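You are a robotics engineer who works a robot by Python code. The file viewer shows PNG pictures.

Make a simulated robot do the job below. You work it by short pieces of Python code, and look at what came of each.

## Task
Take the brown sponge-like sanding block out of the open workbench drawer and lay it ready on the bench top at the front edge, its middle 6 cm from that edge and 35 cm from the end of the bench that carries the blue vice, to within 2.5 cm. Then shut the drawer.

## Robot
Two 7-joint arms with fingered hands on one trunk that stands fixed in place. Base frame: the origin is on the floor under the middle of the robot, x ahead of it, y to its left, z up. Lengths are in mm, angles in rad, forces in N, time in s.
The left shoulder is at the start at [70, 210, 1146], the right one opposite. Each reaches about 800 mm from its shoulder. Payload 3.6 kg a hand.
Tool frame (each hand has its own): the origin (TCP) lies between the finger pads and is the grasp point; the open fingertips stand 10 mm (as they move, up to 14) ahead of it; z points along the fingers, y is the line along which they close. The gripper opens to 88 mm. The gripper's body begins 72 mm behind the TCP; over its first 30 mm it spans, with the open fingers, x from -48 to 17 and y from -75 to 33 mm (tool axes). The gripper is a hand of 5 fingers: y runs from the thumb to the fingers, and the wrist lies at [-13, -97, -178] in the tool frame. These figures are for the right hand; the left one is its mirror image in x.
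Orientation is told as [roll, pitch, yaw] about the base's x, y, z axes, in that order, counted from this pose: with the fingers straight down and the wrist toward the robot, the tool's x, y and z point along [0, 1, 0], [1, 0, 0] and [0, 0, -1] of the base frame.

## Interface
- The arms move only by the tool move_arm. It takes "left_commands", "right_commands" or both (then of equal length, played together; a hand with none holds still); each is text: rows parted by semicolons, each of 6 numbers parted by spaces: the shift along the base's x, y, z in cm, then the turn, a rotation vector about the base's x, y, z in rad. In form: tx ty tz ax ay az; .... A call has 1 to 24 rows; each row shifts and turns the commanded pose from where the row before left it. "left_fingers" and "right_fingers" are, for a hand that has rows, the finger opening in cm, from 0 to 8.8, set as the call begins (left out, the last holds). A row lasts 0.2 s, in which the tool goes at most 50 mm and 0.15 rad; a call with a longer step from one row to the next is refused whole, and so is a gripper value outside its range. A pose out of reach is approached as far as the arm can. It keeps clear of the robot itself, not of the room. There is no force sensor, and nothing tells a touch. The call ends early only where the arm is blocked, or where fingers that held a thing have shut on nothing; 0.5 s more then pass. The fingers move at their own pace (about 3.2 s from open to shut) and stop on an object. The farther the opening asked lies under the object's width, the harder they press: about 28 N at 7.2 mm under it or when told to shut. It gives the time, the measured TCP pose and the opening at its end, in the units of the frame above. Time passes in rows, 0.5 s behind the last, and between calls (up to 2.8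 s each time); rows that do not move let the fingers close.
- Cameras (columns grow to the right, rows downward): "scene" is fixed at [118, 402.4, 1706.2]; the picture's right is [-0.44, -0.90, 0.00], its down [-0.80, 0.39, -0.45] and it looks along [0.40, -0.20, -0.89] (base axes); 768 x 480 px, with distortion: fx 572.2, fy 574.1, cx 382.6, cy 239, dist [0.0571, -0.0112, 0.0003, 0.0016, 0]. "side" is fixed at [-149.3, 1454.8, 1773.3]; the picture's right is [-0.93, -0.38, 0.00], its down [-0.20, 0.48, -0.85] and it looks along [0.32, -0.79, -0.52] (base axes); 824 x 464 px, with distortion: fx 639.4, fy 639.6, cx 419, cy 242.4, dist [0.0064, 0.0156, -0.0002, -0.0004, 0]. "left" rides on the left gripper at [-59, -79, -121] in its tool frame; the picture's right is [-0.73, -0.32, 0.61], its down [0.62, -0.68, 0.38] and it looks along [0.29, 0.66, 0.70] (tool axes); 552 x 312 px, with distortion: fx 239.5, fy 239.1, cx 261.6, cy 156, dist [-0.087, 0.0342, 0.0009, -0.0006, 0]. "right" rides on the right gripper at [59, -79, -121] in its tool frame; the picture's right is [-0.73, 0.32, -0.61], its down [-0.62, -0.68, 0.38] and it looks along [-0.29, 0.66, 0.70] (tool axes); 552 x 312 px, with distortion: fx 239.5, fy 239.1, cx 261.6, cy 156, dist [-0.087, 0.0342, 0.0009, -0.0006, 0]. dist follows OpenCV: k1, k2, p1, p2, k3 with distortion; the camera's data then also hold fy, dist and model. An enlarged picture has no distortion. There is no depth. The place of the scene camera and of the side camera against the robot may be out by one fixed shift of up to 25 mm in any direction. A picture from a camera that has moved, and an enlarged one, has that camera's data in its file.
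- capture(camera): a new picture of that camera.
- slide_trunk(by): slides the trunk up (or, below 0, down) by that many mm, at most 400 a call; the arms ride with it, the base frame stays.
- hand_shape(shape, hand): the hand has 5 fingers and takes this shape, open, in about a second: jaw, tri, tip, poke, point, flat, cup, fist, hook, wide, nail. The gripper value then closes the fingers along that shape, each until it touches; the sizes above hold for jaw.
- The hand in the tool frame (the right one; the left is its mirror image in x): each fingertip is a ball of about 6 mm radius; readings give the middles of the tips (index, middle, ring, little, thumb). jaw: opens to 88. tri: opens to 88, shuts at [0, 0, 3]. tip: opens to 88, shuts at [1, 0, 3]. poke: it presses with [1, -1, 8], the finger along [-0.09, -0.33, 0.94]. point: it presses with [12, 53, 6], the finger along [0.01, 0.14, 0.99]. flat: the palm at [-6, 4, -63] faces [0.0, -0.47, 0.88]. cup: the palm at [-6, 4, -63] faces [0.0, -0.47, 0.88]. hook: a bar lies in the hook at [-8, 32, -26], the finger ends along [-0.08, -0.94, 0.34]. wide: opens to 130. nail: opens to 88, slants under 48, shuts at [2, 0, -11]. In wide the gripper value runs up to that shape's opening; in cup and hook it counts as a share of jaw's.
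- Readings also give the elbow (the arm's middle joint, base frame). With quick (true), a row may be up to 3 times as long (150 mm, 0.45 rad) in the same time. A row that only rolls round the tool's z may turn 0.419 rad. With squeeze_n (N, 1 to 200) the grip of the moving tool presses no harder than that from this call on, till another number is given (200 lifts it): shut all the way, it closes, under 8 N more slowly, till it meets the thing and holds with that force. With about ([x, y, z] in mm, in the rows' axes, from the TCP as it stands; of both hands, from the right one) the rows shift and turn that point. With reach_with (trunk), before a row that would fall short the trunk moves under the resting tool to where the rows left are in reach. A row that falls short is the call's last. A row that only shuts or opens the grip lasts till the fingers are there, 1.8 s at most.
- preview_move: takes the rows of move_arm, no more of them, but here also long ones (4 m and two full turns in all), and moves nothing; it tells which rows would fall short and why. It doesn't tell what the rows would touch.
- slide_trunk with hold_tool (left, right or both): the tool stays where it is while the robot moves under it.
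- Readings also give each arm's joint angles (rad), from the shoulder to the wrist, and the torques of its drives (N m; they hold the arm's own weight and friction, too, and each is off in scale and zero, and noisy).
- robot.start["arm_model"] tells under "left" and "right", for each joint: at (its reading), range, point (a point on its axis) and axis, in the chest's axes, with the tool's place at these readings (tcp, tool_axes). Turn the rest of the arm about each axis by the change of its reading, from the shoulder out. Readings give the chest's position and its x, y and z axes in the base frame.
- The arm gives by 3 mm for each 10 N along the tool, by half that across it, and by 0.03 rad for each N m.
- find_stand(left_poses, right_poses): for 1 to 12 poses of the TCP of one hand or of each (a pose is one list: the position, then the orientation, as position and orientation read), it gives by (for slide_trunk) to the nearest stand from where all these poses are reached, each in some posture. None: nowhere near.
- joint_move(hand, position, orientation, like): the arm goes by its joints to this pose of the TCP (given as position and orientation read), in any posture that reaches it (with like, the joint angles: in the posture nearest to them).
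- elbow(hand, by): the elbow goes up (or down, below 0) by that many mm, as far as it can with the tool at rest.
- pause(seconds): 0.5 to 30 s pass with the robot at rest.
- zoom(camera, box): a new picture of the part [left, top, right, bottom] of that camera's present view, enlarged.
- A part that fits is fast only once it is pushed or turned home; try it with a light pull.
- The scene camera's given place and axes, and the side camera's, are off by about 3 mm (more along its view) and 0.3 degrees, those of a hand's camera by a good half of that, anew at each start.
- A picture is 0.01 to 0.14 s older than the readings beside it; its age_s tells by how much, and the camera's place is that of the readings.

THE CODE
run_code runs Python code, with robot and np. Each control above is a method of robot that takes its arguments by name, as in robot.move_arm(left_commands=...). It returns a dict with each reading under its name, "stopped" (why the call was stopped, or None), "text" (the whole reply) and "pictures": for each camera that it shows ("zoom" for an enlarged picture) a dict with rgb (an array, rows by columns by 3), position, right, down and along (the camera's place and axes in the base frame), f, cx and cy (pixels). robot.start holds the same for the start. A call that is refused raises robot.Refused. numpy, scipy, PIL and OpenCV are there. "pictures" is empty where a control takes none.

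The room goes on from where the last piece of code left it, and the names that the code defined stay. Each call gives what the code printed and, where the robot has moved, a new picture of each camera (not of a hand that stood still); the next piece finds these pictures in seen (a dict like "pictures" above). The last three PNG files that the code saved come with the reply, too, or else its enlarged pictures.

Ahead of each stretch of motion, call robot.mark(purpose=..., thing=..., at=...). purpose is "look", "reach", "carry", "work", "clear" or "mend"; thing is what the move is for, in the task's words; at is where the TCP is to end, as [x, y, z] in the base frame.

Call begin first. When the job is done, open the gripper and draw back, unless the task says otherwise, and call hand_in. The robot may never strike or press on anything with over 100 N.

Request:
begin()

```text
The code runs in /workdir/runs/start0.
time_s: 0.0
left_position: [343.8, 477.8, 1118.2]
left_orientation: [0.0, 0.0, -0.001]
left_finger_gap: 87.5
left_shape: jaw
left_fingertips: [[-4.7, 48.9, 2.2], [9.5, 50.0, 3.5], [23.4, 50.0, 0.4], [35.8, 47.3, -15.9], [0.7, -50.6, 0.8]]
left_joint angles: [1.098, 2.082, -0.777, 2.042, 1.887, -1.145, 0.099]
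left_joint torques: [1.98, 5.96, 4.86, -2.04, 0.02, 0.36, -0.09]
left_elbow: [-37.5, 489.0, 1224.6]
right_position: [473.0, 19.9, 1111.6]
right_orientation: [0.0, 0.002, 0.001]
right_finger_gap: 87.8
right_shape: jaw
right_fingertips: [[4.4, 48.5, 2.0], [-8.8, 49.6, 2.8], [-22.7, 49.8, 0.0], [-35.5, 47.8, -15.9], [0.3, -49.3, 1.3]]
right_joint angles: [2.171, 0.326, -1.737, 1.878, -1.669, 1.41, -1.58]
right_joint torques: [16.97, 0.65, 4.36, -2.62, -0.64, -0.04, 0.0]
right_elbow: [318.9, -280.9, 1311.1]
trunk travel left (down, up): [-682.0, 258.0]
chest position: [1.7, 1.4, 1146.1]
chest axes: [[1.0, 0.0, -0.0017], [0.0, 1.0, -0.0015], [0.0017, 0.0015, 1.0]]
at 0 s; pictures: scene, right, left, side
```

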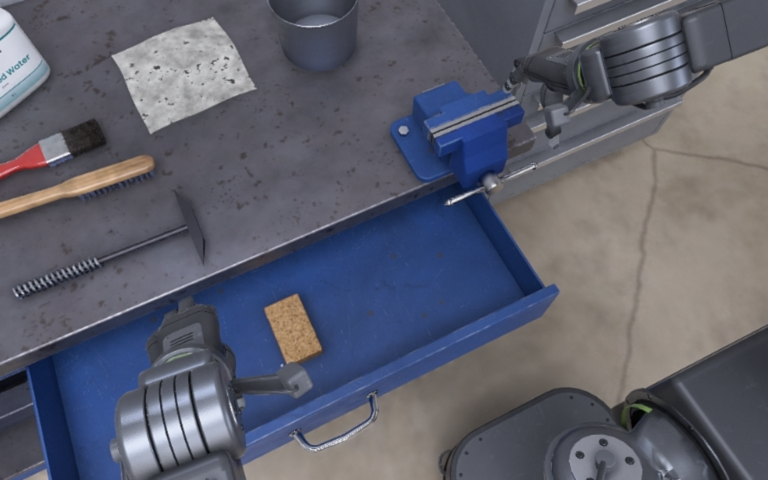

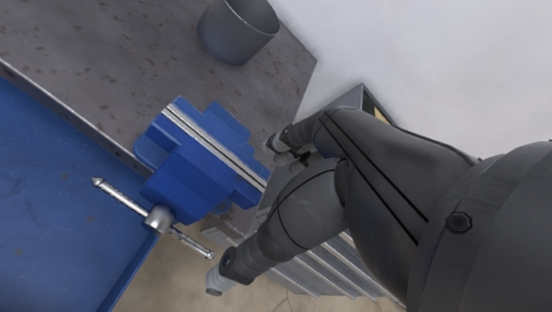

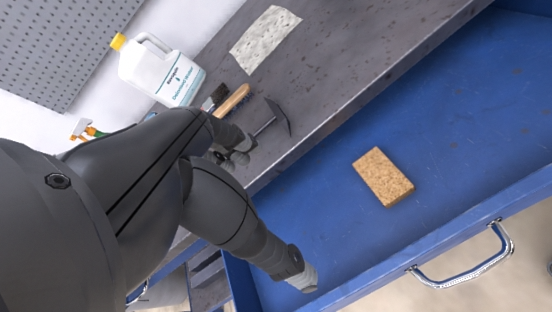

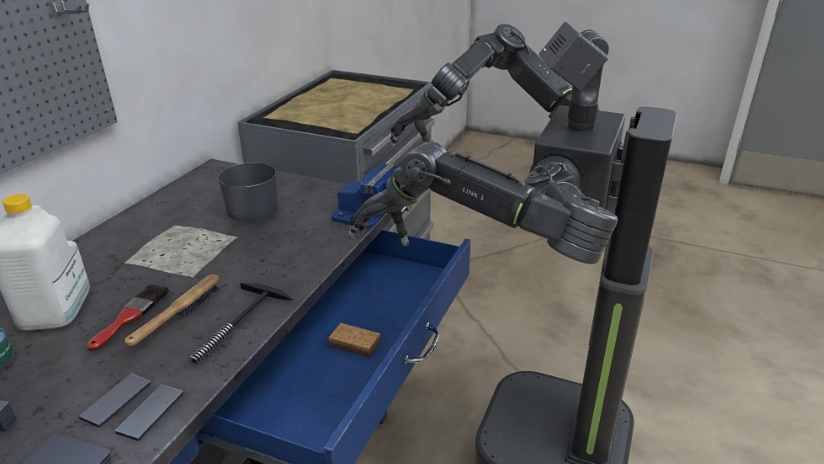

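```python
import numpy as np, cv2
from PIL import Image
S=robot.start
print(S.keys())
for k,p in S['pictures'].items():
    print(k,{a:(b if a!='rgb' else b.shape) for a,b in p.items()})
print(S['arm_model'])
z=robot.zoom(camera='scene',box=[220,260,420,470]); print({a:(b if a!='rgb' else b.shape) for a,b in z['pictures']['zoom'].items()})
z2=robot.zoom(camera='side',box=[300,290,460,390])
z3=robot.zoom(camera='scene',box=[370,0,610,220])
```

```text
dict_keys(['stopped', 'text', 'time_s', 'left_position', 'left_orientation', 'left_finger_gap', 'left_shape', 'left_fingertips', 'left_joint angles', 'left_joint torques', 'left_elbow', 'right_position', 'right_orientation', 'right_finger_gap', 'right_shape', 'right_fingertips', 'right_joint angles', 'right_joint torques', 'right_elbow', 'trunk travel left (down, up)', 'chest position', 'chest axes', 'pictures', 'arm_model'])
scene {'position': array([ 118. ,  402.4, 1706.2]), 'right': array([-0.4387, -0.8986,  0.    ]), 'down': array([-0.8033,  0.3922, -0.4483]), 'along': array([ 0.4028, -0.1967, -0.8939]), 'f': 572.2, 'cx': 382.6, 'cy': 239.0, 'fy': 574.1, 'dist': array([ 0.0571, -0.0112,  0.0003,  0.0016,  0.    ]), 'model': 'radial', 'age_s': 0.124, 'rgb': (480, 768, 3)}
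right {'position': array([ 393.3,   78.4, 1234. ]), 'right': array([ 0.3241, -0.7255,  0.6071]), 'down': array([-0.6814, -0.6242, -0.3822]), 'along': array([ 0.6562, -0.2898, -0.6967]), 'f': 239.5, 'cx': 261.6, 'cy': 156.0, 'fy': 239.1, 'dist': array([-0.087 ,  0.0342,  0.0009, -0.0006,  0.    ]), 'model': 'radial', 'age_s': 0.021, 'rgb': (312, 552, 3)}
left {'position': array([ 264.4,  419.6, 1238.6]), 'right': array([-0.3236, -0.7267, -0.606 ]), 'down': array([-0.6822,  0.6229, -0.3828]), 'along': array([ 0.6557,  0.2896, -0.6973]), 'f': 239.5, 'cx': 261.6, 'cy': 156.0, 'fy': 239.1, 'dist': array([-0.087 ,  0.0342,  0.0009, -0.0006,  0.    ]), 'model': 'radial', 'age_s': 0.016, 'rgb': (312, 552, 3)}
side {'position': array([-149.3, 1454.8, 1773.3]), 'right': array([-0.9257, -0.3782,  0.    ]), 'down': array([-0.1964,  0.4807, -0.8546]), 'along': array([ 0.3232, -0.7912, -0.5192]), 'f': 639.4, 'cx': 419.0, 'cy': 242.4, 'fy': 639.6, 'dist': array([ 0.0064,  0.0156, -0.0002, -0.0004,  0.    ]), 'model': 'radial', 'age_s': 0.066, 'rgb': (464, 824, 3)}
{'left': {'at': [1.09694, 2.0827, -0.77667, 2.04238, 1.8874, -1.14459, 0.09896], 'range': [[-1.15192, 2.96706], [-0.40143, 2.56563], [-2.56563, 2.56563], [0.03491, 2.51327], [-2.86234, 2.86234], [-1.41372, 1.41372], [-3.00197, 3.00197]], 'point': [[68.1, 140.6, 0.5], [68.1, 208.5, 0.6], [27.9, 288.7, 21.2], [-40.5, 485.8, 79.7], [50.3, 504.5, 110.5], [242.8, 486.6, 153.5], [276.0, 486.7, 109.7]], 'axis': [[0.0, -1.0, -0.0015], [0.4548, -0.0014, 0.8906], [0.4362, -0.8715, -0.2241], [0.2351, 0.3508, -0.9065], [-0.972, 0.0905, -0.2171], [-0.0788, -0.995, -0.062], [-0.6036, -0.0019, 0.7973]], 'slides': [False, False, False, False, False, False, False], 'tcp': [340.1, 474.4, -24.1], 'tool_axes': [[0.0001, 1.0, 0.0024], [1.0, -0.0001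, 0.0023], [0.0023, 0.0024, -1.0]]}, 'right': {'at': [2.17119, 0.32707, -1.73695, 1.87745, -1.66784, 1.4104, -1.5797], 'range': [[-1.15192, 2.96706], [-0.40143, 2.56563], [-2.56563, 2.56563], [0.03491, 2.51327], [-2.86234, 2.86234], [-1.41372, 1.41372], [-3.00197, 3.00197]], 'point': [[68.1, -144.1, 0.0], [68.1, -212.1, -0.1], [139.9, -241.7, 49.2], [317.8, -283.7, 165.6], [352.2, -192.4, 169.7], [372.5, 3.2, 146.1], [405.7, 3.3, 102.3]], 'axis': [[0.0, -1.0, -0.0015], [0.5664, 0.0013, -0.8242], [0.7805, -0.3221, 0.5358], [-0.5147, 0.1554, 0.8431], [0.1027, 0.9875, -0.1193], [-0.7973, 0.01, -0.6035], [0.6036, 0.0027, -0.7973]], 'slides': [False, False, False, False, False, False, False], 'tcp': [469.8, 16.3, -31.5], 'tool_axes': [[-0.0008, 1.0, 0.0028], [1.0, 0.0007, 0.0022], [0.0022, 0.0028, -1.0]]}}
{'position': array([ 118. ,  402.4, 1706.2]), 'right': array([-0.4387, -0.8986,  0.    ]), 'down': array([-0.8033,  0.3922, -0.4483]), 'along': array([ 0.4028, -0.1967, -0.8939]), 'f': 1325.5, 'cx': 528.4, 'cy': -48.3, 'age_s': 0.124, 'rgb': (480, 768, 3)}
at 0 s; pictures: 002_zoom.png, 003_zoom.png, 004_zoom.png
```

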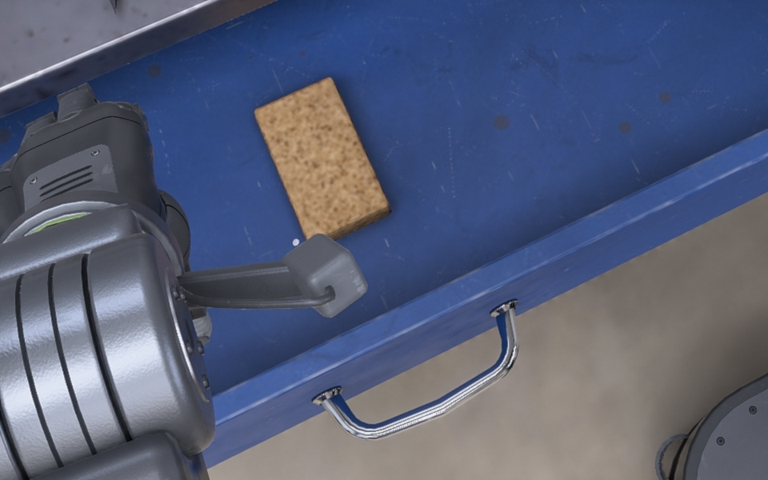

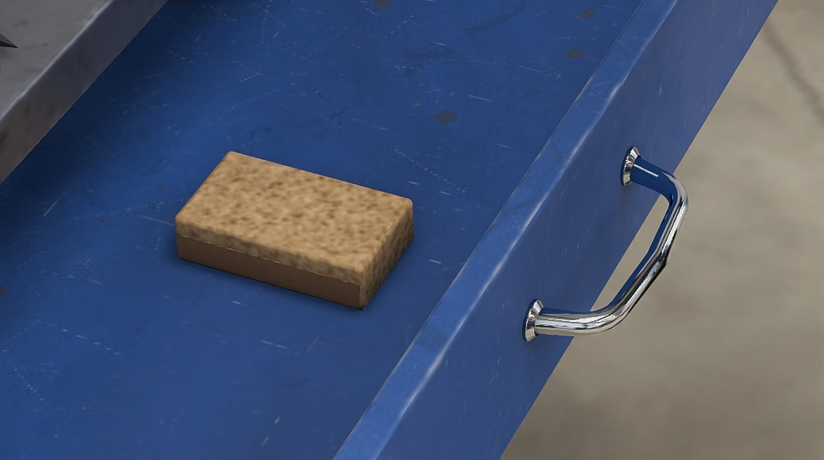

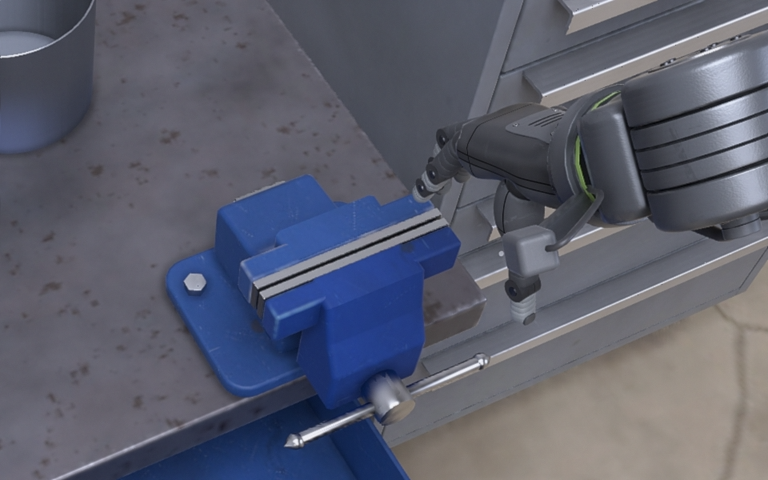

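```python
def ray(p,uv):
    u,v=uv
    fy=p.get('fy',p['f'])
    if 'dist' in p and p['dist'] is not None:
        K=np.array([[p['f'],0,p['cx']],[0,fy,p['cy']],[0,0,1]])
        xy=cv2.undistortPointsIter(np.array([[[u,v]]],float),K,np.array(p['dist'],float),None,None,(3,100,1e-9))[0,0]
    else: xy=np.array([(u-p['cx'])/p['f'],(v-p['cy'])/fy])
    d=p['right']*xy[0]+p['down']*xy[1]+p['along']
    return np.array(p['position'],float),d/np.linalg.norm(d)
def proj(p,X):
    X=np.atleast_2d(np.array(X,float))-p['position']
    c=np.stack([X@p['right'],X@p['down'],X@p['along']],1)
    K=np.array([[p['f'],0,p['cx']],[0,p.get('fy',p['f']),p['cy']],[0,0,1]])
    return cv2.projectPoints(c,np.zeros(3),np.zeros(3),K,np.array(p.get('dist',np.zeros(5)),float))[0][:,0]
def tri(*obs):
    A=np.zeros((3,3));b=np.zeros(3);rs=[ray(p,uv) for p,uv in obs]
    for o,d in rs:
        M=np.eye(3)-np.outer(d,d);A+=M;b+=M@o
    X=np.linalg.solve(A,b)
    return X.round(1),[round(float(np.linalg.norm(np.cross(X-o,d))),1) for o,d in rs]
def onz(p,uv,z):
    o,d=ray(p,uv);return (o+d*(z-o[2])/d[2]).round(1)
def Z(cam,box): return robot.zoom(camera=cam,box=box)['pictures']['zoom']
sc_blk=z['pictures']['zoom']; sd_blk=z2['pictures']['zoom']; sc_vice=z3['pictures']['zoom']
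l_blk=Z('left',[330,130,530,300])
r_vice=Z('right',[80,130,300,280])
sd_vice=Z('side',[190,140,480,290])
```

```text
at 0 s; pictures: 005_zoom.png, 006_zoom.png, 007_zoom.png
```

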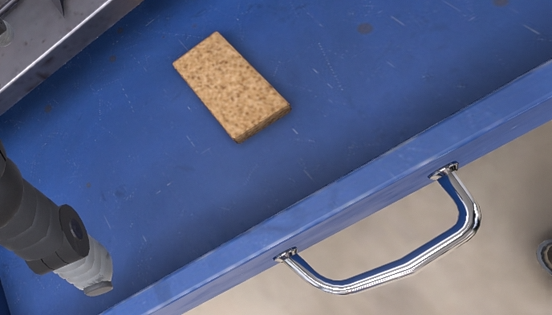

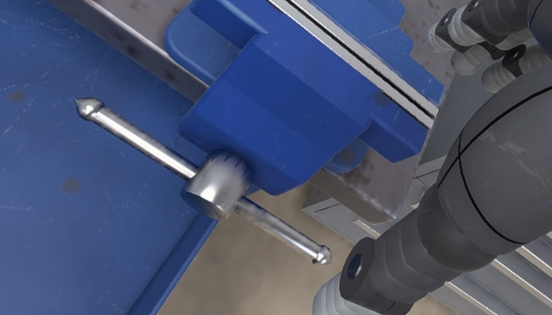

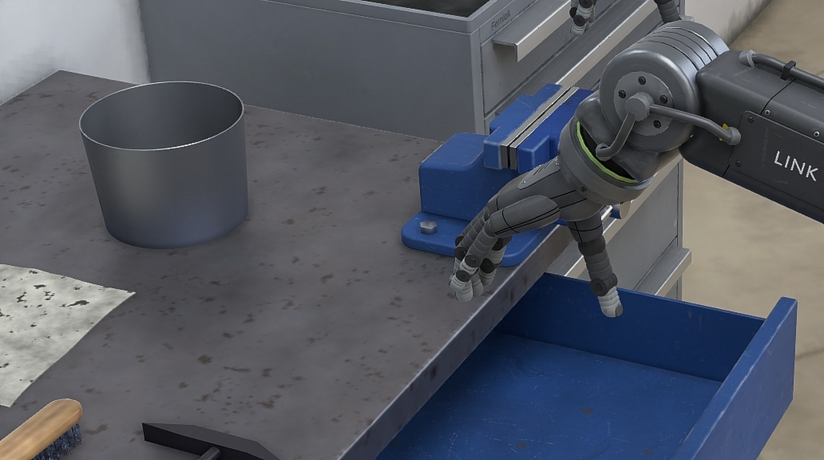

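```python
P=S['pictures']
pts={'A':[(255,109),(176,219),(173,64)],'B':[(331,77),(231,151),(217,31)],'C':[(388,205),(412,200),(290,104)],
'hL':[(327,395),(533,320),(286,255)],'hR':[(504,308),(630,166),(444,171)],
'spot':[(502,122),(445,117),(365,29)]}
for k,(a,b,c) in pts.items():
    print(k,'sc+sd',tri((sc_blk,a),(sd_blk,b)),'all',tri((sc_blk,a),(sd_blk,b),(l_blk,c)),'proj left',proj(l_blk,tri((sc_blk,a),(sd_blk,b))[0]).round(1),c)
print('D',tri((sd_blk,(362,272)),(l_blk,(236,138))))
print('bolt',tri((sc_vice,(195,281)),(sd_vice,(428,224))))
print('vice tip',tri((sc_vice,(286,445)),(r_vice,(76,102))),tri((sc_vice,(490,358)),(r_vice,(331,260))))
print('corner',tri((sc_vice,(484,298)),(r_vice,(392,216))))
from scipy.spatial.transform import Rotation as Rot
R0=np.array([[0,1,0],[1,0,0],[0,0,-1.]]).T
def Rof(o): return Rot.from_euler('xyz',o).as_matrix()@R0
def tips(r,h): return np.array(r[h+'_position'])+np.array(r[h+'_fingertips'])@Rof(r[h+'_orientation']).T
print(proj(sd_vice,tips(S,'left')).round(),proj(sc_vice,tips(S,'right')).round(), proj(l_blk,tips(S,'left')).round())
```

```text
A sc+sd (array([502.3, 436.1, 785.5]), [2.4, 2.4]) all (array([503.7, 435.9, 786.2]), [1.0, 4.0, 3.2]) proj left [[175.5  67.5]] (173, 64)
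B sc+sd (array([501.2, 376.7, 786.6]), [1.9, 1.9]) all (array([502.7, 377.1, 788.1]), [0.1, 3.8, 3.9]) proj left [[221.4  34.8]] (217, 31)
C sc+sd (array([394. , 377.1, 786.4]), [1.7, 1.7]) all (array([397. , 376.5, 786.1]), [1.5, 4.3, 5.4]) proj left [[296.4 111.6]] (290, 104)
hL sc+sd (array([288.4, 462.9, 809.8]), [2.0, 2.0]) all (array([293.4, 461.1, 806.5]), [3.4, 5.7, 7.7]) proj left [[294.9 272.5]] (286, 255)
hR sc+sd (array([288.1, 336. , 810.5]), [2.0, 2.0]) all (array([293.2, 335.1, 807.7]), [2.7, 6.4, 8.4]) proj left [[464.3 187. ]] (444, 171)
spot sc+sd (array([423.2, 274.2, 758.6]), [1.8, 1.8]) all (array([425.7, 276. , 759.9]), [1.6, 4.9, 6.3]) proj left [[377.   32.7]] (365, 29)
D (array([399.5, 432.8, 781.4]), [4.9, 4.9])
bolt (array([631.4, 112.5, 934.3]), [1.5, 1.5])
vice tip (array([477.5, 122.5, 940.7]), [2.7, 2.7]) (array([486.8, -57. , 917.4]), [3.4, 3.4])
corner (array([544.4, -94.4, 900.7]), [3.0, 3.0])
[[467. 284.]
 [456. 295.]
 [447. 301.]
 [441. 290.]
 [592. 314.]] [[416. 185.]
 [434. 177.]
 [454. 166.]
 [479. 143.]
 [511. 299.]] [[ -1.  32.]
 [-23.  52.]
 [-48.  68.]
 [-93.  76.]
 [ 86. 270.]]
at 0 s; pictures: none, as the robot has not moved
```

```python
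def show(ps,name,marks=None,sc=1):
    ims=[]
    for i,p in enumerate(ps):
        im=np.ascontiguousarray(p['rgb'].copy())
        if sc!=1: im=cv2.resize(im,None,fx=sc,fy=sc,interpolation=cv2.INTER_CUBIC)
        if marks is not None and marks[i] is not None:
            for u,v in np.atleast_2d(marks[i]):
                if abs(u)<5000 and abs(v)<5000: cv2.drawMarker(im,(int(round((u+.5)*sc-.5)),int(round((v+.5)*sc-.5))),(255,0,0),cv2.MARKER_CROSS,9,1)
        ims.append(im)
    W=max(i.shape[1] for i in ims)
    Image.fromarray(np.vstack([np.pad(i,((0,0),(0,W-i.shape[1]),(0,0))) for i in ims])).save(name)
sd_lt=Z('side',[335,195,435,255]); sc_rt=Z('scene',[480,60,600,160]); sd_rt=Z('side',[370,100,470,160])
show([sd_lt],'a.png',[proj(sd_lt,tips(S,'left'))]);show([sc_rt],'b.png',[proj(sc_rt,tips(S,'right'))]);show([sd_rt],'c.png',[proj(sd_rt,tips(S,'right'))])
```

```text
at 0 s; pictures: a.png, b.png, c.png
```

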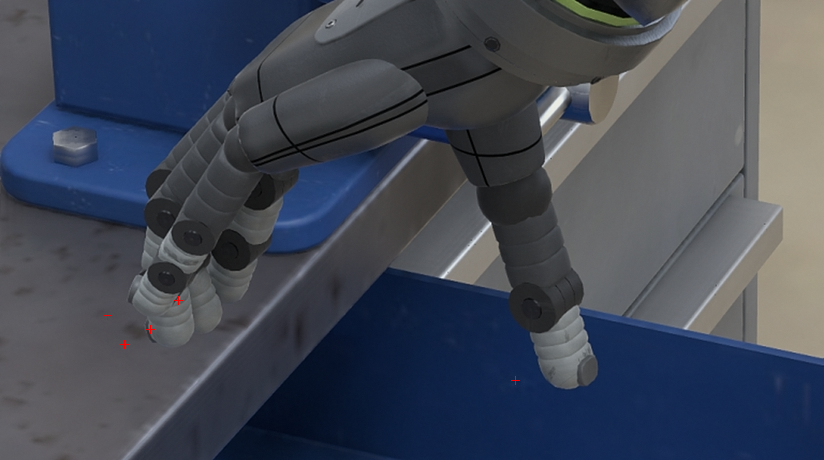

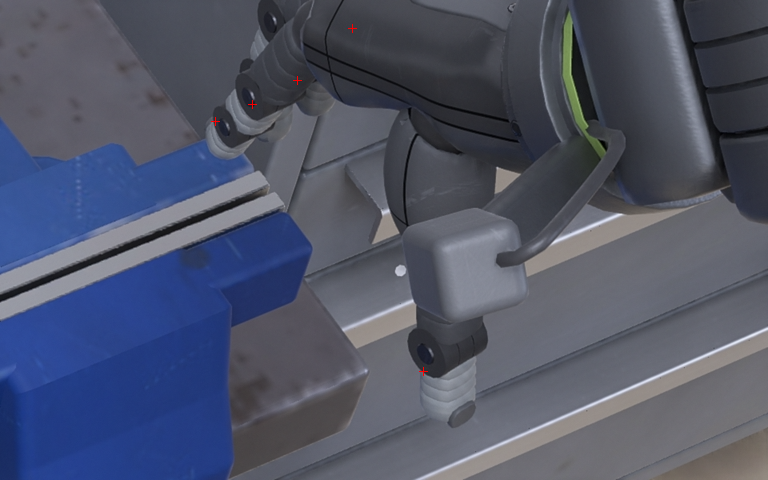

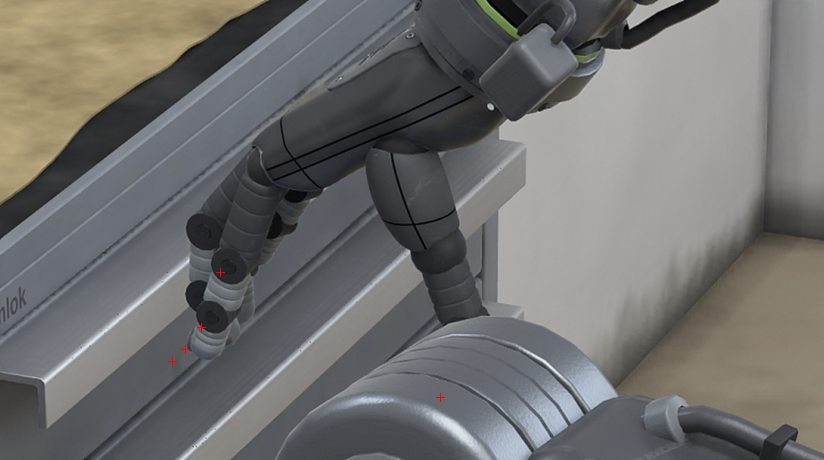

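```python
sc_e=Z('scene',[130,120,430,310]); l_e=Z('left',[220,0,500,160]); r_e=Z('right',[0,20,220,180]); sd_e=Z('side',[200,220,400,340])
show([sc_e],'a.png',sc=1.5);show([l_e,r_e],'b.png',sc=2);show([sd_e],'c.png',sc=1.5)
```

```text
at 0 s; pictures: a.png, b.png, c.png
```

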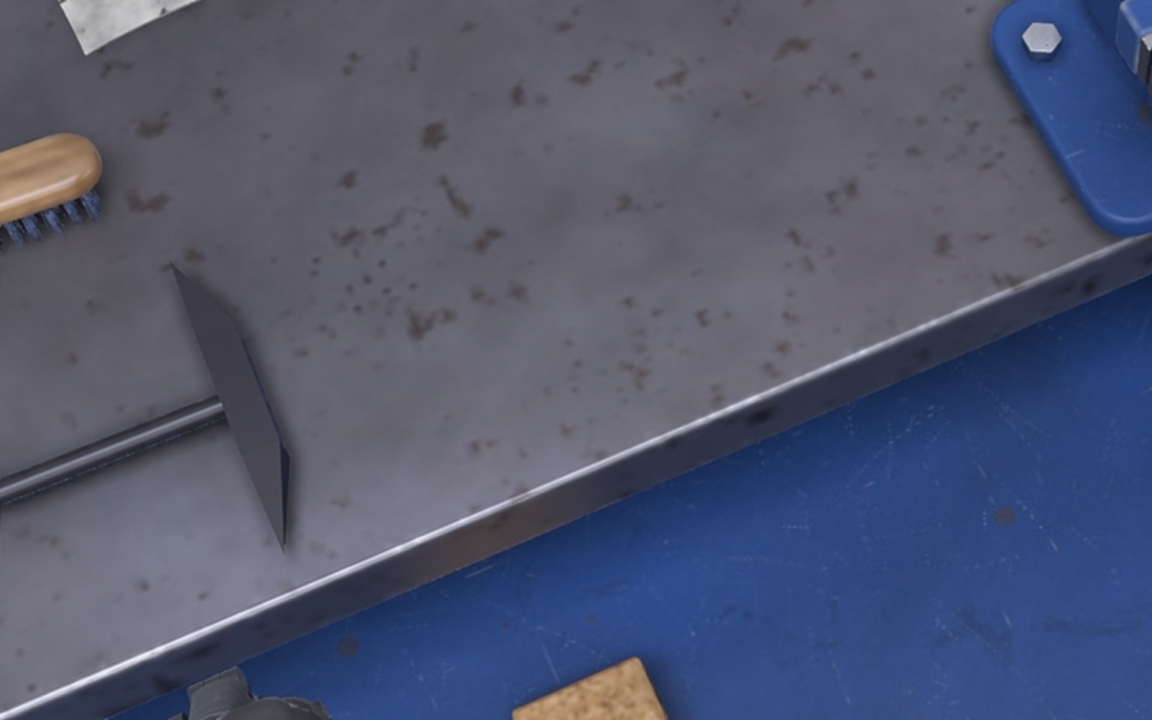

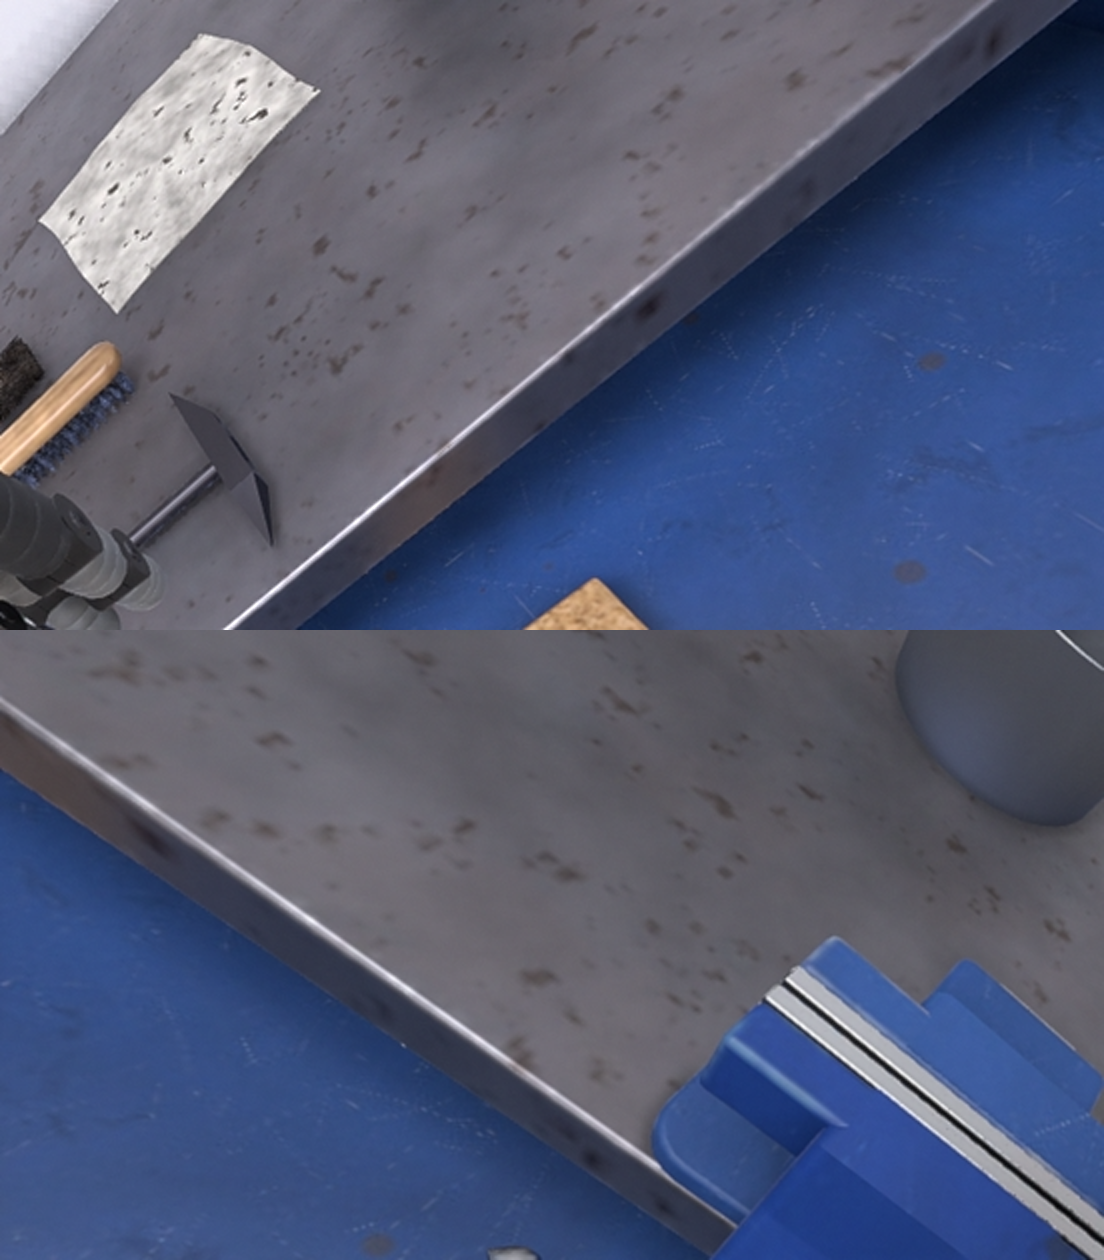

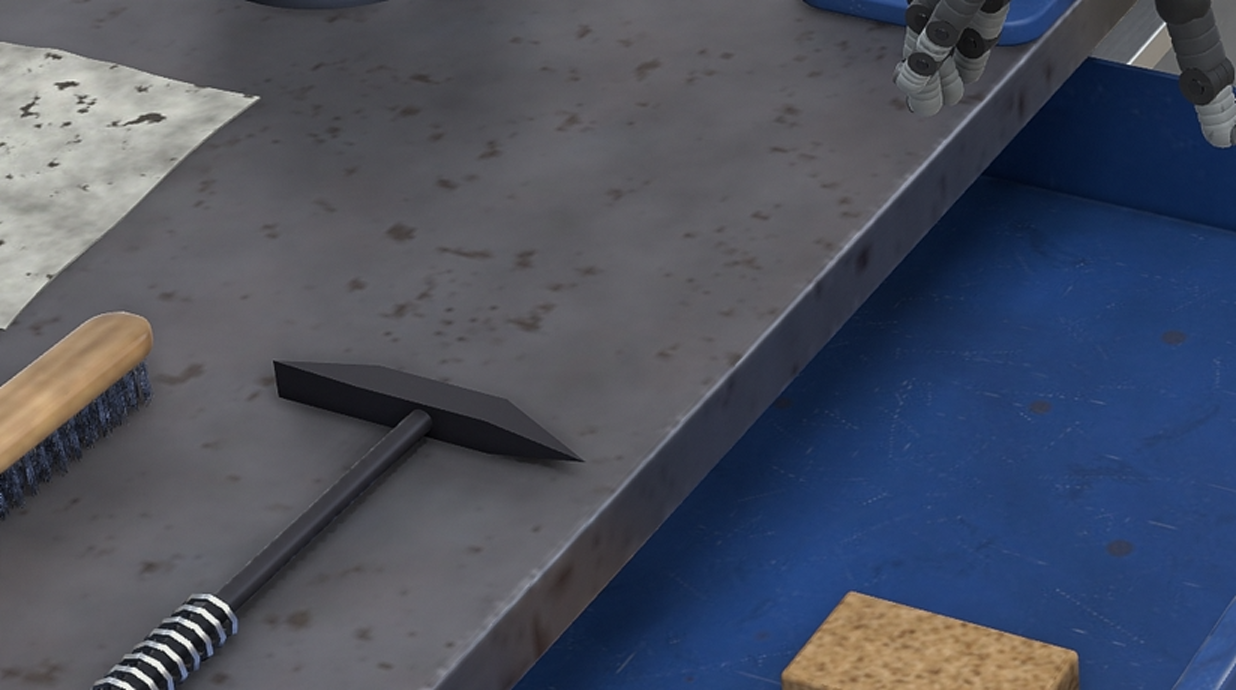

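```python
from scipy.optimize import least_squares
def u_(uv,s,dy=0): return ((uv[0]+.5)/s-.5,(uv[1]-dy+.5)/s-.5)
sc=lambda *a:('scene',sc_e,u_(a,1.5)); sd=lambda *a:('side',sd_e,u_(a,1.5)); le=lambda *a:('left',l_e,u_(a,2)); re=lambda *a:('right',r_e,u_(a,2,630))
OB={}
for k,(a,b,c) in pts.items(): OB[k]=[('scene',sc_blk,a),('side',sd_blk,b),('left',l_blk,c)]
OB['D']=[('side',sd_blk,(362,272)),('left',l_blk,(236,138))]
OB['bolt']=[('scene',sc_vice,(195,281)),('side',sd_vice,(428,224))]
OB['vt1']=[('scene',sc_vice,(286,445)),('right',r_vice,(76,102))]
OB['vt2']=[('scene',sc_vice,(490,358)),('right',r_vice,(331,260))]
OB['htip']=[sc(283,553),le(272,546),sd(584,461)]
OB['hback']=[sc(172,263),le(170,393),sd(274,361)]
OB['paper']=[sc(86,54),le(117,312),sd(3,329)]
OB['st1']=[sc(433,135),le(320,245),sd(401,232)]
OB['st2']=[sc(487,240),le(372,287),sd(524,259)]
OB['st3']=[sc(703,317),le(564,253),re(272,740),sd(761,215)]
OB['st4']=[sc(943,244),le(795,79),re(538,976)]
OB['st5']=[sc(793,46),le(581,38),re(716,801),sd(607,34)]
OB['edgespot']=[sc(762,414),le(648,306),re(158,843),sd(863,260)]
OB['edgespot2']=[sc(1089,286),le(994,42),re(591,1159)]
OB['dspot']=[sc(1004,516),le(932,361),re(377,1245),sd(1173,338)]
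TL=tips(S,'left');TR=tips(S,'right')
KN=[('side',sd_lt,(566,367),TL[4]),('side',sd_lt,(173,327),TL[2]),('scene',sc_rt,(450,405),TR[4]),('scene',sc_rt,(227,139),TR[0]),('side',sd_rt,(208,343),TR[0])]
cams=['scene','side','left','right']
def corr(cam,p,x):
    i=cams.index(cam); q=dict(p); R=Rot.from_rotvec(x[6+6*i:9+6*i]).as_matrix()
    q['position']=p['position']+x[3+6*i:6+6*i]+(x[:3] if i<2 else 0)
    for a in('right','down','along'): q[a]=R@p[a]
    return q
keys=list(OB)
X0=np.array([tri(*[(p,uv) for c,p,uv in OB[k]])[0] for k in keys])
def res(x):
    r=list(x[:3]/15)
    for i in range(4):
        s=1 if i<2 else .6
        r+=list(x[3+6*i:6+6*i]/(2.5*s))+list(x[6+6*i:9+6*i]/(0.004 if i<2 else 0.004))
    X=x[27:].reshape(-1,3)
    for k,Xk in zip(keys,X):
        for c,p,uv in OB[k]:
            o,d=ray(corr(c,p,x),uv); r+=list(np.cross(Xk-o,d)/0.8)
    for c,p,uv,Xk in KN:
        o,d=ray(corr(c,p,x),uv); r+=list(np.cross(Xk-o,d)/1.5)
    return np.array(r)
sol=least_squares(res,np.r_[np.zeros(27),X0.ravel()],x_scale='jac',loss='soft_l1');xs=sol.x
np.set_printoptions(suppress=True,linewidth=150)
print(xs[:3].round(1));print(xs[3:27].reshape(4,6).round(4)); print(np.abs(sol.fun).max(),np.sqrt((sol.fun**2).mean()))
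XP=dict(zip(keys,xs[27:].reshape(-1,3).round(1)))
for k in keys: print(k,XP[k])
C=lambda cam,p:corr(cam,p,xs)
```

```text
[15.4 -7.3 -9.5]
[[-0.1416  0.7679  0.5427 -0.      0.0026  0.0015]
 [ 0.447  -0.9843 -0.7906  0.0019 -0.0003  0.0013]
 [-0.311   0.0189  0.5413 -0.0094 -0.0044 -0.0035]
 [ 0.9119 -0.2531  0.2431  0.0005 -0.0001 -0.0023]]
62.5816600673825 5.745266778167621
A [517.5 430.9 773.2]
B [517.3 370.8 773.9]
C [409.5 370.8 773.5]
hL [303.7 457.2 798. ]
hR [303.8 329.9 798. ]
spot [439.1 268.  745.6]
D [410.2 429.5 771.1]
bolt [649.1 105.4 920.2]
vt1 [479.8 122.2 947.9]
vt2 [481.5 -43.8 944.3]
htip [564.2 484.1 907.7]
hback [706.7 483.8 916.2]
paper [841.4 488.1 900.2]
st1 [731.6 363.1 900.4]
st2 [670.9 360.8 899.9]
st3 [594.2 293.1 901. ]
st4 [582.1 186.4 902.2]
st5 [705.1 202.3 903.1]
edgespot [549.  286.8 885.6]
edgespot2 [547.2 132.6 880. ]
dspot [515.1 186.1 755.2]
at 0 s; pictures: none, as the robot has not moved
```

```python
def report():
    for k in keys:
        print(k,XP[k],[(c,(proj(C(c,p),XP[k])[0]-uv).round(1).tolist()) for c,p,uv in OB[k]])
    for c,p,uv,Xk in KN: print(c,(proj(C(c,p),Xk)[0]-uv).round(1))
report(); print(sol.status,sol.nfev)
for p in (l_blk,l_e,r_e,r_vice): print({a:b for a,b in p.items() if a!='rgb'},p['rgb'].shape)
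```

```text
A [517.5 430.9 773.2] [('scene', [0.4, 1.5]), ('side', [-0.4, -0.3]), ('left', [-0.2, -0.4])]
B [517.3 370.8 773.9] [('scene', [0.3, -0.1]), ('side', [-0.1, -0.5]), ('left', [-0.0, 0.2])]
C [409.5 370.8 773.5] [('scene', [0.7, -0.1]), ('side', [1.3, -0.0]), ('left', [-1.2, -0.3])]
hL [303.7 457.2 798. ] [('scene', [0.2, 0.1]), ('side', [0.2, -0.4]), ('left', [-0.1, -0.2])]
hR [303.8 329.9 798. ] [('scene', [0.0, 0.0]), ('side', [0.0, -0.2]), ('left', [-0.0, 0.1])]
spot [439.1 268.  745.6] [('scene', [0.1, 0.1]), ('side', [0.5, -0.3]), ('left', [-0.1, -0.1])]
D [410.2 429.5 771.1] [('side', [0.9, -0.0]), ('left', [-0.4, -0.3])]
bolt [649.1 105.4 920.2] [('scene', [0.2, 0.3]), ('side', [-0.2, -0.3])]
vt1 [479.8 122.2 947.9] [('scene', [0.6, 0.7]), ('right', [0.6, -1.0])]
vt2 [481.5 -43.8 944.3] [('scene', [-0.3, -0.0]), ('right', [0.1, 0.5])]
htip [564.2 484.1 907.7] [('scene', [0.2, -0.9]), ('left', [-0.0, 0.8]), ('side', [-0.0, -0.6])]
hback [706.7 483.8 916.2] [('scene', [-0.1, -0.4]), ('left', [-0.3, -0.3]), ('side', [1.1, 0.8])]
paper [841.4 488.1 900.2] [('scene', [0.4, -0.3]), ('left', [-0.2, 0.3]), ('side', [0.3, -0.2])]
st1 [731.6 363.1 900.4] [('scene', [0.2, 0.0]), ('left', [0.1, 0.3]), ('side', [-0.2, -0.9])]
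st2 [670.9 360.8 899.9] [('scene', [-0.2, -0.4]), ('left', [0.3, 0.4]), ('side', [0.3, -0.5])]
st3 [594.2 293.1 901. ] [('scene', [-1.0, 0.6]), ('left', [0.1, 0.0]), ('right', [0.2, 0.9]), ('side', [-0.1, -1.1])]
st4 [582.1 186.4 902.2] [('scene', [-0.3, -0.0]), ('left', [0.2, -0.1]), ('right', [-0.0, 0.0])]
st5 [705.1 202.3 903.1] [('scene', [-0.9, -0.2]), ('left', [-0.4, -1.2]), ('right', [0.5, -0.1]), ('side', [27.0, 19.0])]
edgespot [549.  286.8 885.6] [('scene', [-0.5, 0.5]), ('left', [0.5, 0.7]), ('right', [0.5, 0.6]), ('side', [-0.4, -1.8])]
edgespot2 [547.2 132.6 880. ] [('scene', [0.0, 0.4]), ('left', [0.5, 0.1]), ('right', [0.4, -0.5])]
dspot [515.1 186.1 755.2] [('scene', [1.6, -0.1]), ('left', [1.5, -1.1]), ('right', [-2.3, -0.4]), ('side', [-85.2, 37.9])]
side [ 0.4 -1.5]
side [-2.8  2.3]
scene [-6.5 -7.9]
scene [3.4 0.6]
side [ 3.9 -2.4]
2 22
{'position': array([ 264.4,  419.6, 1238.6]), 'right': array([-0.3236, -0.7267, -0.606 ]), 'down': array([-0.6822,  0.6229, -0.3828]), 'along': array([ 0.6557,  0.2896, -0.6973]), 'f': 419.2, 'cx': 12.3, 'cy': 48.7, 'age_s': 0.016} (315, 552, 3)
{'position': array([ 264.4,  419.6, 1238.6]), 'right': array([-0.3236, -0.7267, -0.606 ]), 'down': array([-0.6822,  0.6229, -0.3828]), 'along': array([ 0.6557,  0.2896, -0.6973]), 'f': 444.0, 'cx': 81.3, 'cy': 307.0, 'age_s': 0.016} (315, 552, 3)
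{'position': array([ 393.3,   78.4, 1234. ]), 'right': array([ 0.3241, -0.7255,  0.6071]), 'down': array([-0.6814, -0.6242, -0.3822]), 'along': array([ 0.6562, -0.2898, -0.6967]), 'f': 446.3, 'cx': 572.1, 'cy': 267.6, 'age_s': 0.021} (315, 552, 3)
{'position': array([ 393.3,   78.4, 1234. ]), 'right': array([ 0.3241, -0.7255,  0.6071]), 'down': array([-0.6814, -0.6242, -0.3822]), 'along': array([ 0.6562, -0.2898, -0.6967]), 'f': 477.5, 'cx': 427.0, 'cy': 54.4, 'age_s': 0.021} (315, 552, 3)
at 0 s; pictures: none, as the robot has not moved
```

```python
OB['st5']=OB['st5'][:3];OB['dspot']=OB['dspot'][:3]
sol=least_squares(res,xs,x_scale='jac',loss='soft_l1');xs=sol.x
XP=dict(zip(keys,xs[27:].reshape(-1,3).round(1)))
print(xs[:3].round(1));print(xs[3:27].reshape(4,6).round(4)); print(np.abs(sol.fun).max(),np.sqrt((sol.fun**2).mean()))
for k in keys: print(k,XP[k])
zt=np.mean([XP[k][2] for k in('st1','st2','st3','st4','st5')]);print('top',zt)
print('front edge')
for c,p,uv in [sc(20,711),sc(400,549),sc(800,380),sc(1100,252),le(230,628),le(600,323),le(990,2),re(10,706),re(350,944),re(640,1150),sd(440,685),sd(920,170)]:
    print(c,onz(C(c,p),uv,zt-1))
print('end')
for uv in [(268,0),(330,87),(400,182),(462,266),(484,298)]: print(onz(C('scene',sc_vice),uv,zt))
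for uv in [(110,15),(196,134),(310,288),(366,368)]: print(onz(C('scene',sc_rt),uv,zt))
for uv in [(60,70),(250,105),(440,139)]: print(onz(C('side',sd_vice),uv,zt))
for uv in [(317,61),(296,115)]: print(onz(C('right',P['right']),uv,zt))
sc_d=Z('scene',[440,160,600,340]); sd_d=Z('side',[170,300,470,464]); sc_d2=Z('scene',[0,330,240,480])
```

```text
[14.8 -4.9 -7.9]
[[ 0.0258 -0.4835  0.4595  0.0005  0.003   0.0007]
 [ 0.2686  0.3485 -0.6697  0.0014  0.0002  0.0011]
 [-0.6265 -0.6147  1.0697 -0.0048 -0.004  -0.0031]
 [ 0.8913 -0.2102 -0.1446 -0.0006 -0.0007 -0.0016]]
1.6758553865901906 0.3543976350040088
A [517.  432.3 773.6]
B [516.7 372.3 774.4]
C [408.9 372.3 774.1]
hL [303.1 458.7 798.4]
hR [303.1 331.3 798.6]
spot [438.3 269.6 746.3]
D [409.6 431.  771.6]
bolt [648.6 106.3 920.9]
vt1 [480.4 122.2 945.9]
vt2 [483.1 -45.9 939.7]
htip [564.1 485.2 907.9]
hback [706.9 485.  916.4]
paper [841.8 489.2 900.3]
st1 [731.7 364.1 900.4]
st2 [670.8 361.8 900.1]
st3 [594.5 293.5 900.3]
st4 [582.9 186.6 900.3]
st5 [706.1 202.7 900.7]
edgespot [549.3 287.3 884.7]
edgespot2 [548.  132.7 877.8]
dspot [518.1 186.1 747.5]
top 900.36
front edge
scene [548.8 598.8 899.4]
scene [549.4 444.  899.4]
scene [549.5 268.6 899.4]
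scene [550.2 127.5 899.4]
left [548.2 527.7 899.4]
left [548.  309.3 899.4]
left [547.7 135.8 899.4]
right [551.4 328.6 899.4]
right [551.9 227.4 899.4]
right [551.5 120.3 899.4]
side [546.7 612.8 899.4]
side [548.1 232.9 899.4]
end
[908.6 -99.  900.4]
[793.8 -97.  900.4]
[678.  -96.6 900.4]
[583.6 -96.4 900.4]
[550.  -95.1 900.4]
[731.1 -98.1 900.4]
[667.  -97.3 900.4]
[588.1 -97.2 900.4]
[549.5 -96.2 900.4]
[1240.9  -94.2  900.4]
[983.3 -96.  900.4]
[746.2 -99.9 900.4]
[1239.5  -97.8  900.4]
[898.6 -99.3 900.4]
at 0 s; pictures: 015_zoom.png, 016_zoom.png, 017_zoom.png
```

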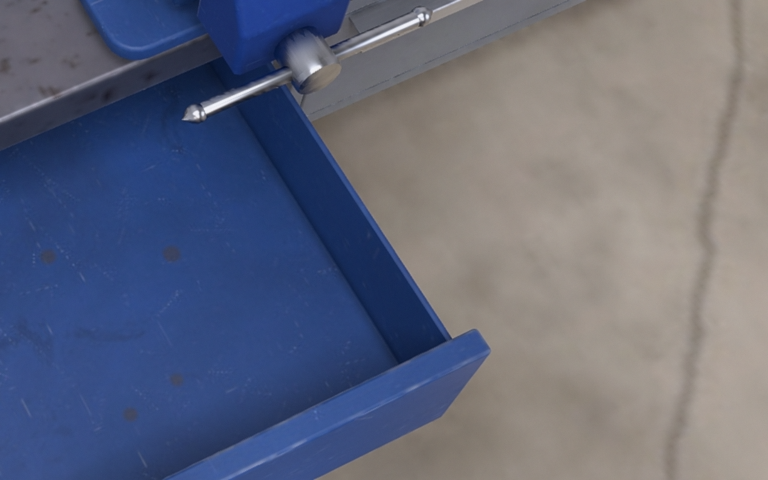

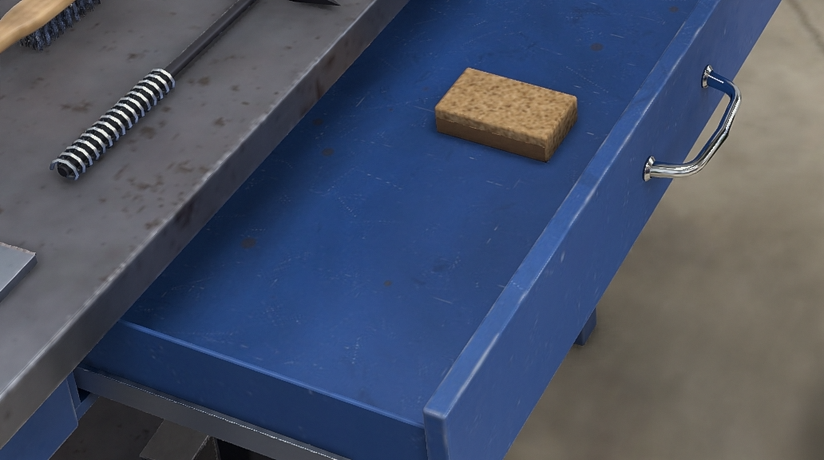

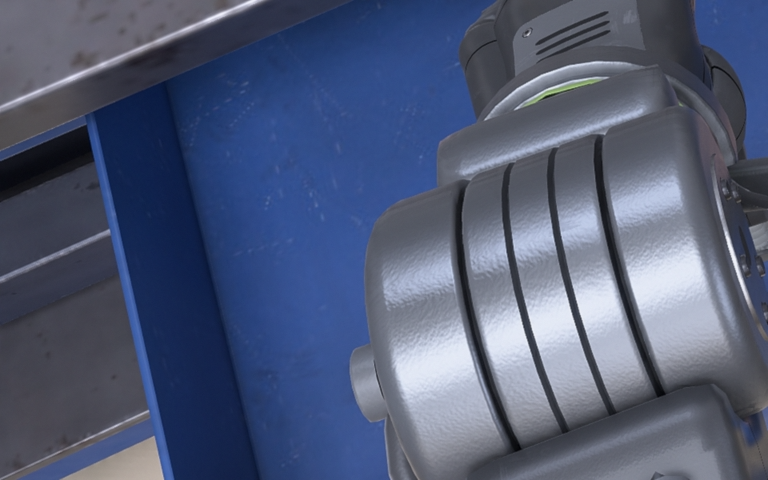

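```python
print('front top outer',tri((C('scene',sc_d),(490,350)),(C('side',sd_vice),(796,300))))
print('front top inner',tri((C('scene',sc_d),(476,329)),(C('side',sd_vice),(781,297))))
print('front bottom',tri((C('scene',sc_d),(443,415)),(C('side',sd_vice),(793,400))))
def onx(p,uv,x):
    o,d=ray(p,uv);return (o+d*(x-o[0])/d[0]).round(1)
def ony(p,uv,y):
    o,d=ray(p,uv);return (o+d*(y-o[1])/d[1]).round(1)
print('block bottom',ony(C('side',sd_blk),(361,309),433),ony(C('side',sd_blk),(179,258),433))
def fmt(rows): return '; '.join(' '.join('%.4f'%v for v in r) for r in rows)
def seg(p0,o0,p1,o1): return np.r_[(np.array(p1,float)-p0)/10,Rot.from_matrix(Rof(o1)@Rof(o0).T).as_rotvec()]
def prev(way,r,hand='left'):
    p,o=np.array(r[hand+'_position']),r[hand+'_orientation'];rows=[]
    for p1,o1 in way: rows.append(seg(p,o,p1,o1));p,o=np.array(p1,float),o1
    print(robot.preview_move(**{hand+'_commands':fmt(rows)})['text'])
Y=[0,0,-np.pi/2]
PU=[0,-0.9,0]
prev([([459,402,860],Y),([459,402,765],Y),([459,402,960],Y),([605,253,960],Y),([605,253,919],Y),([605,253,980],Y),([260,395,930],PU),([240,395,800],PU),([560,395,800],PU)],S)
sd_n=Z('side',[120,380,260,464]); l_n=Z('left',[110,220,260,312])
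```

```text
front top outer (array([306.5,   3.7, 856.1]), [0.1, 0.1])
front top inner (array([321.5,   3.7, 856. ]), [0.4, 0.4])
front bottom (array([305.5,   2. , 738.5]), [0.3, 0.3])
block bottom [410.5 433.  748.3] [516.6 433.  747.9]
left hand would fall short: row 7, 8, 9 (row 7: joint 2 at its end (1 is at the shoulder); short by 58.0 mm and 0.262 rad; another posture of the arm reaches the last pose; with reach_with the robot looks for a place from which the rows are in reach)
left fingertips at the last pose, as now bent (base frame): [[591.0, 389.0, 839.0], [592.0, 403.0, 839.0], [590.0, 417.0, 841.0], [576.0, 430.0, 849.0], [529.0, 394.0, 762.0]]
at 0 s; pictures: scene, side, 019_zoom.png, 020_zoom.png
```

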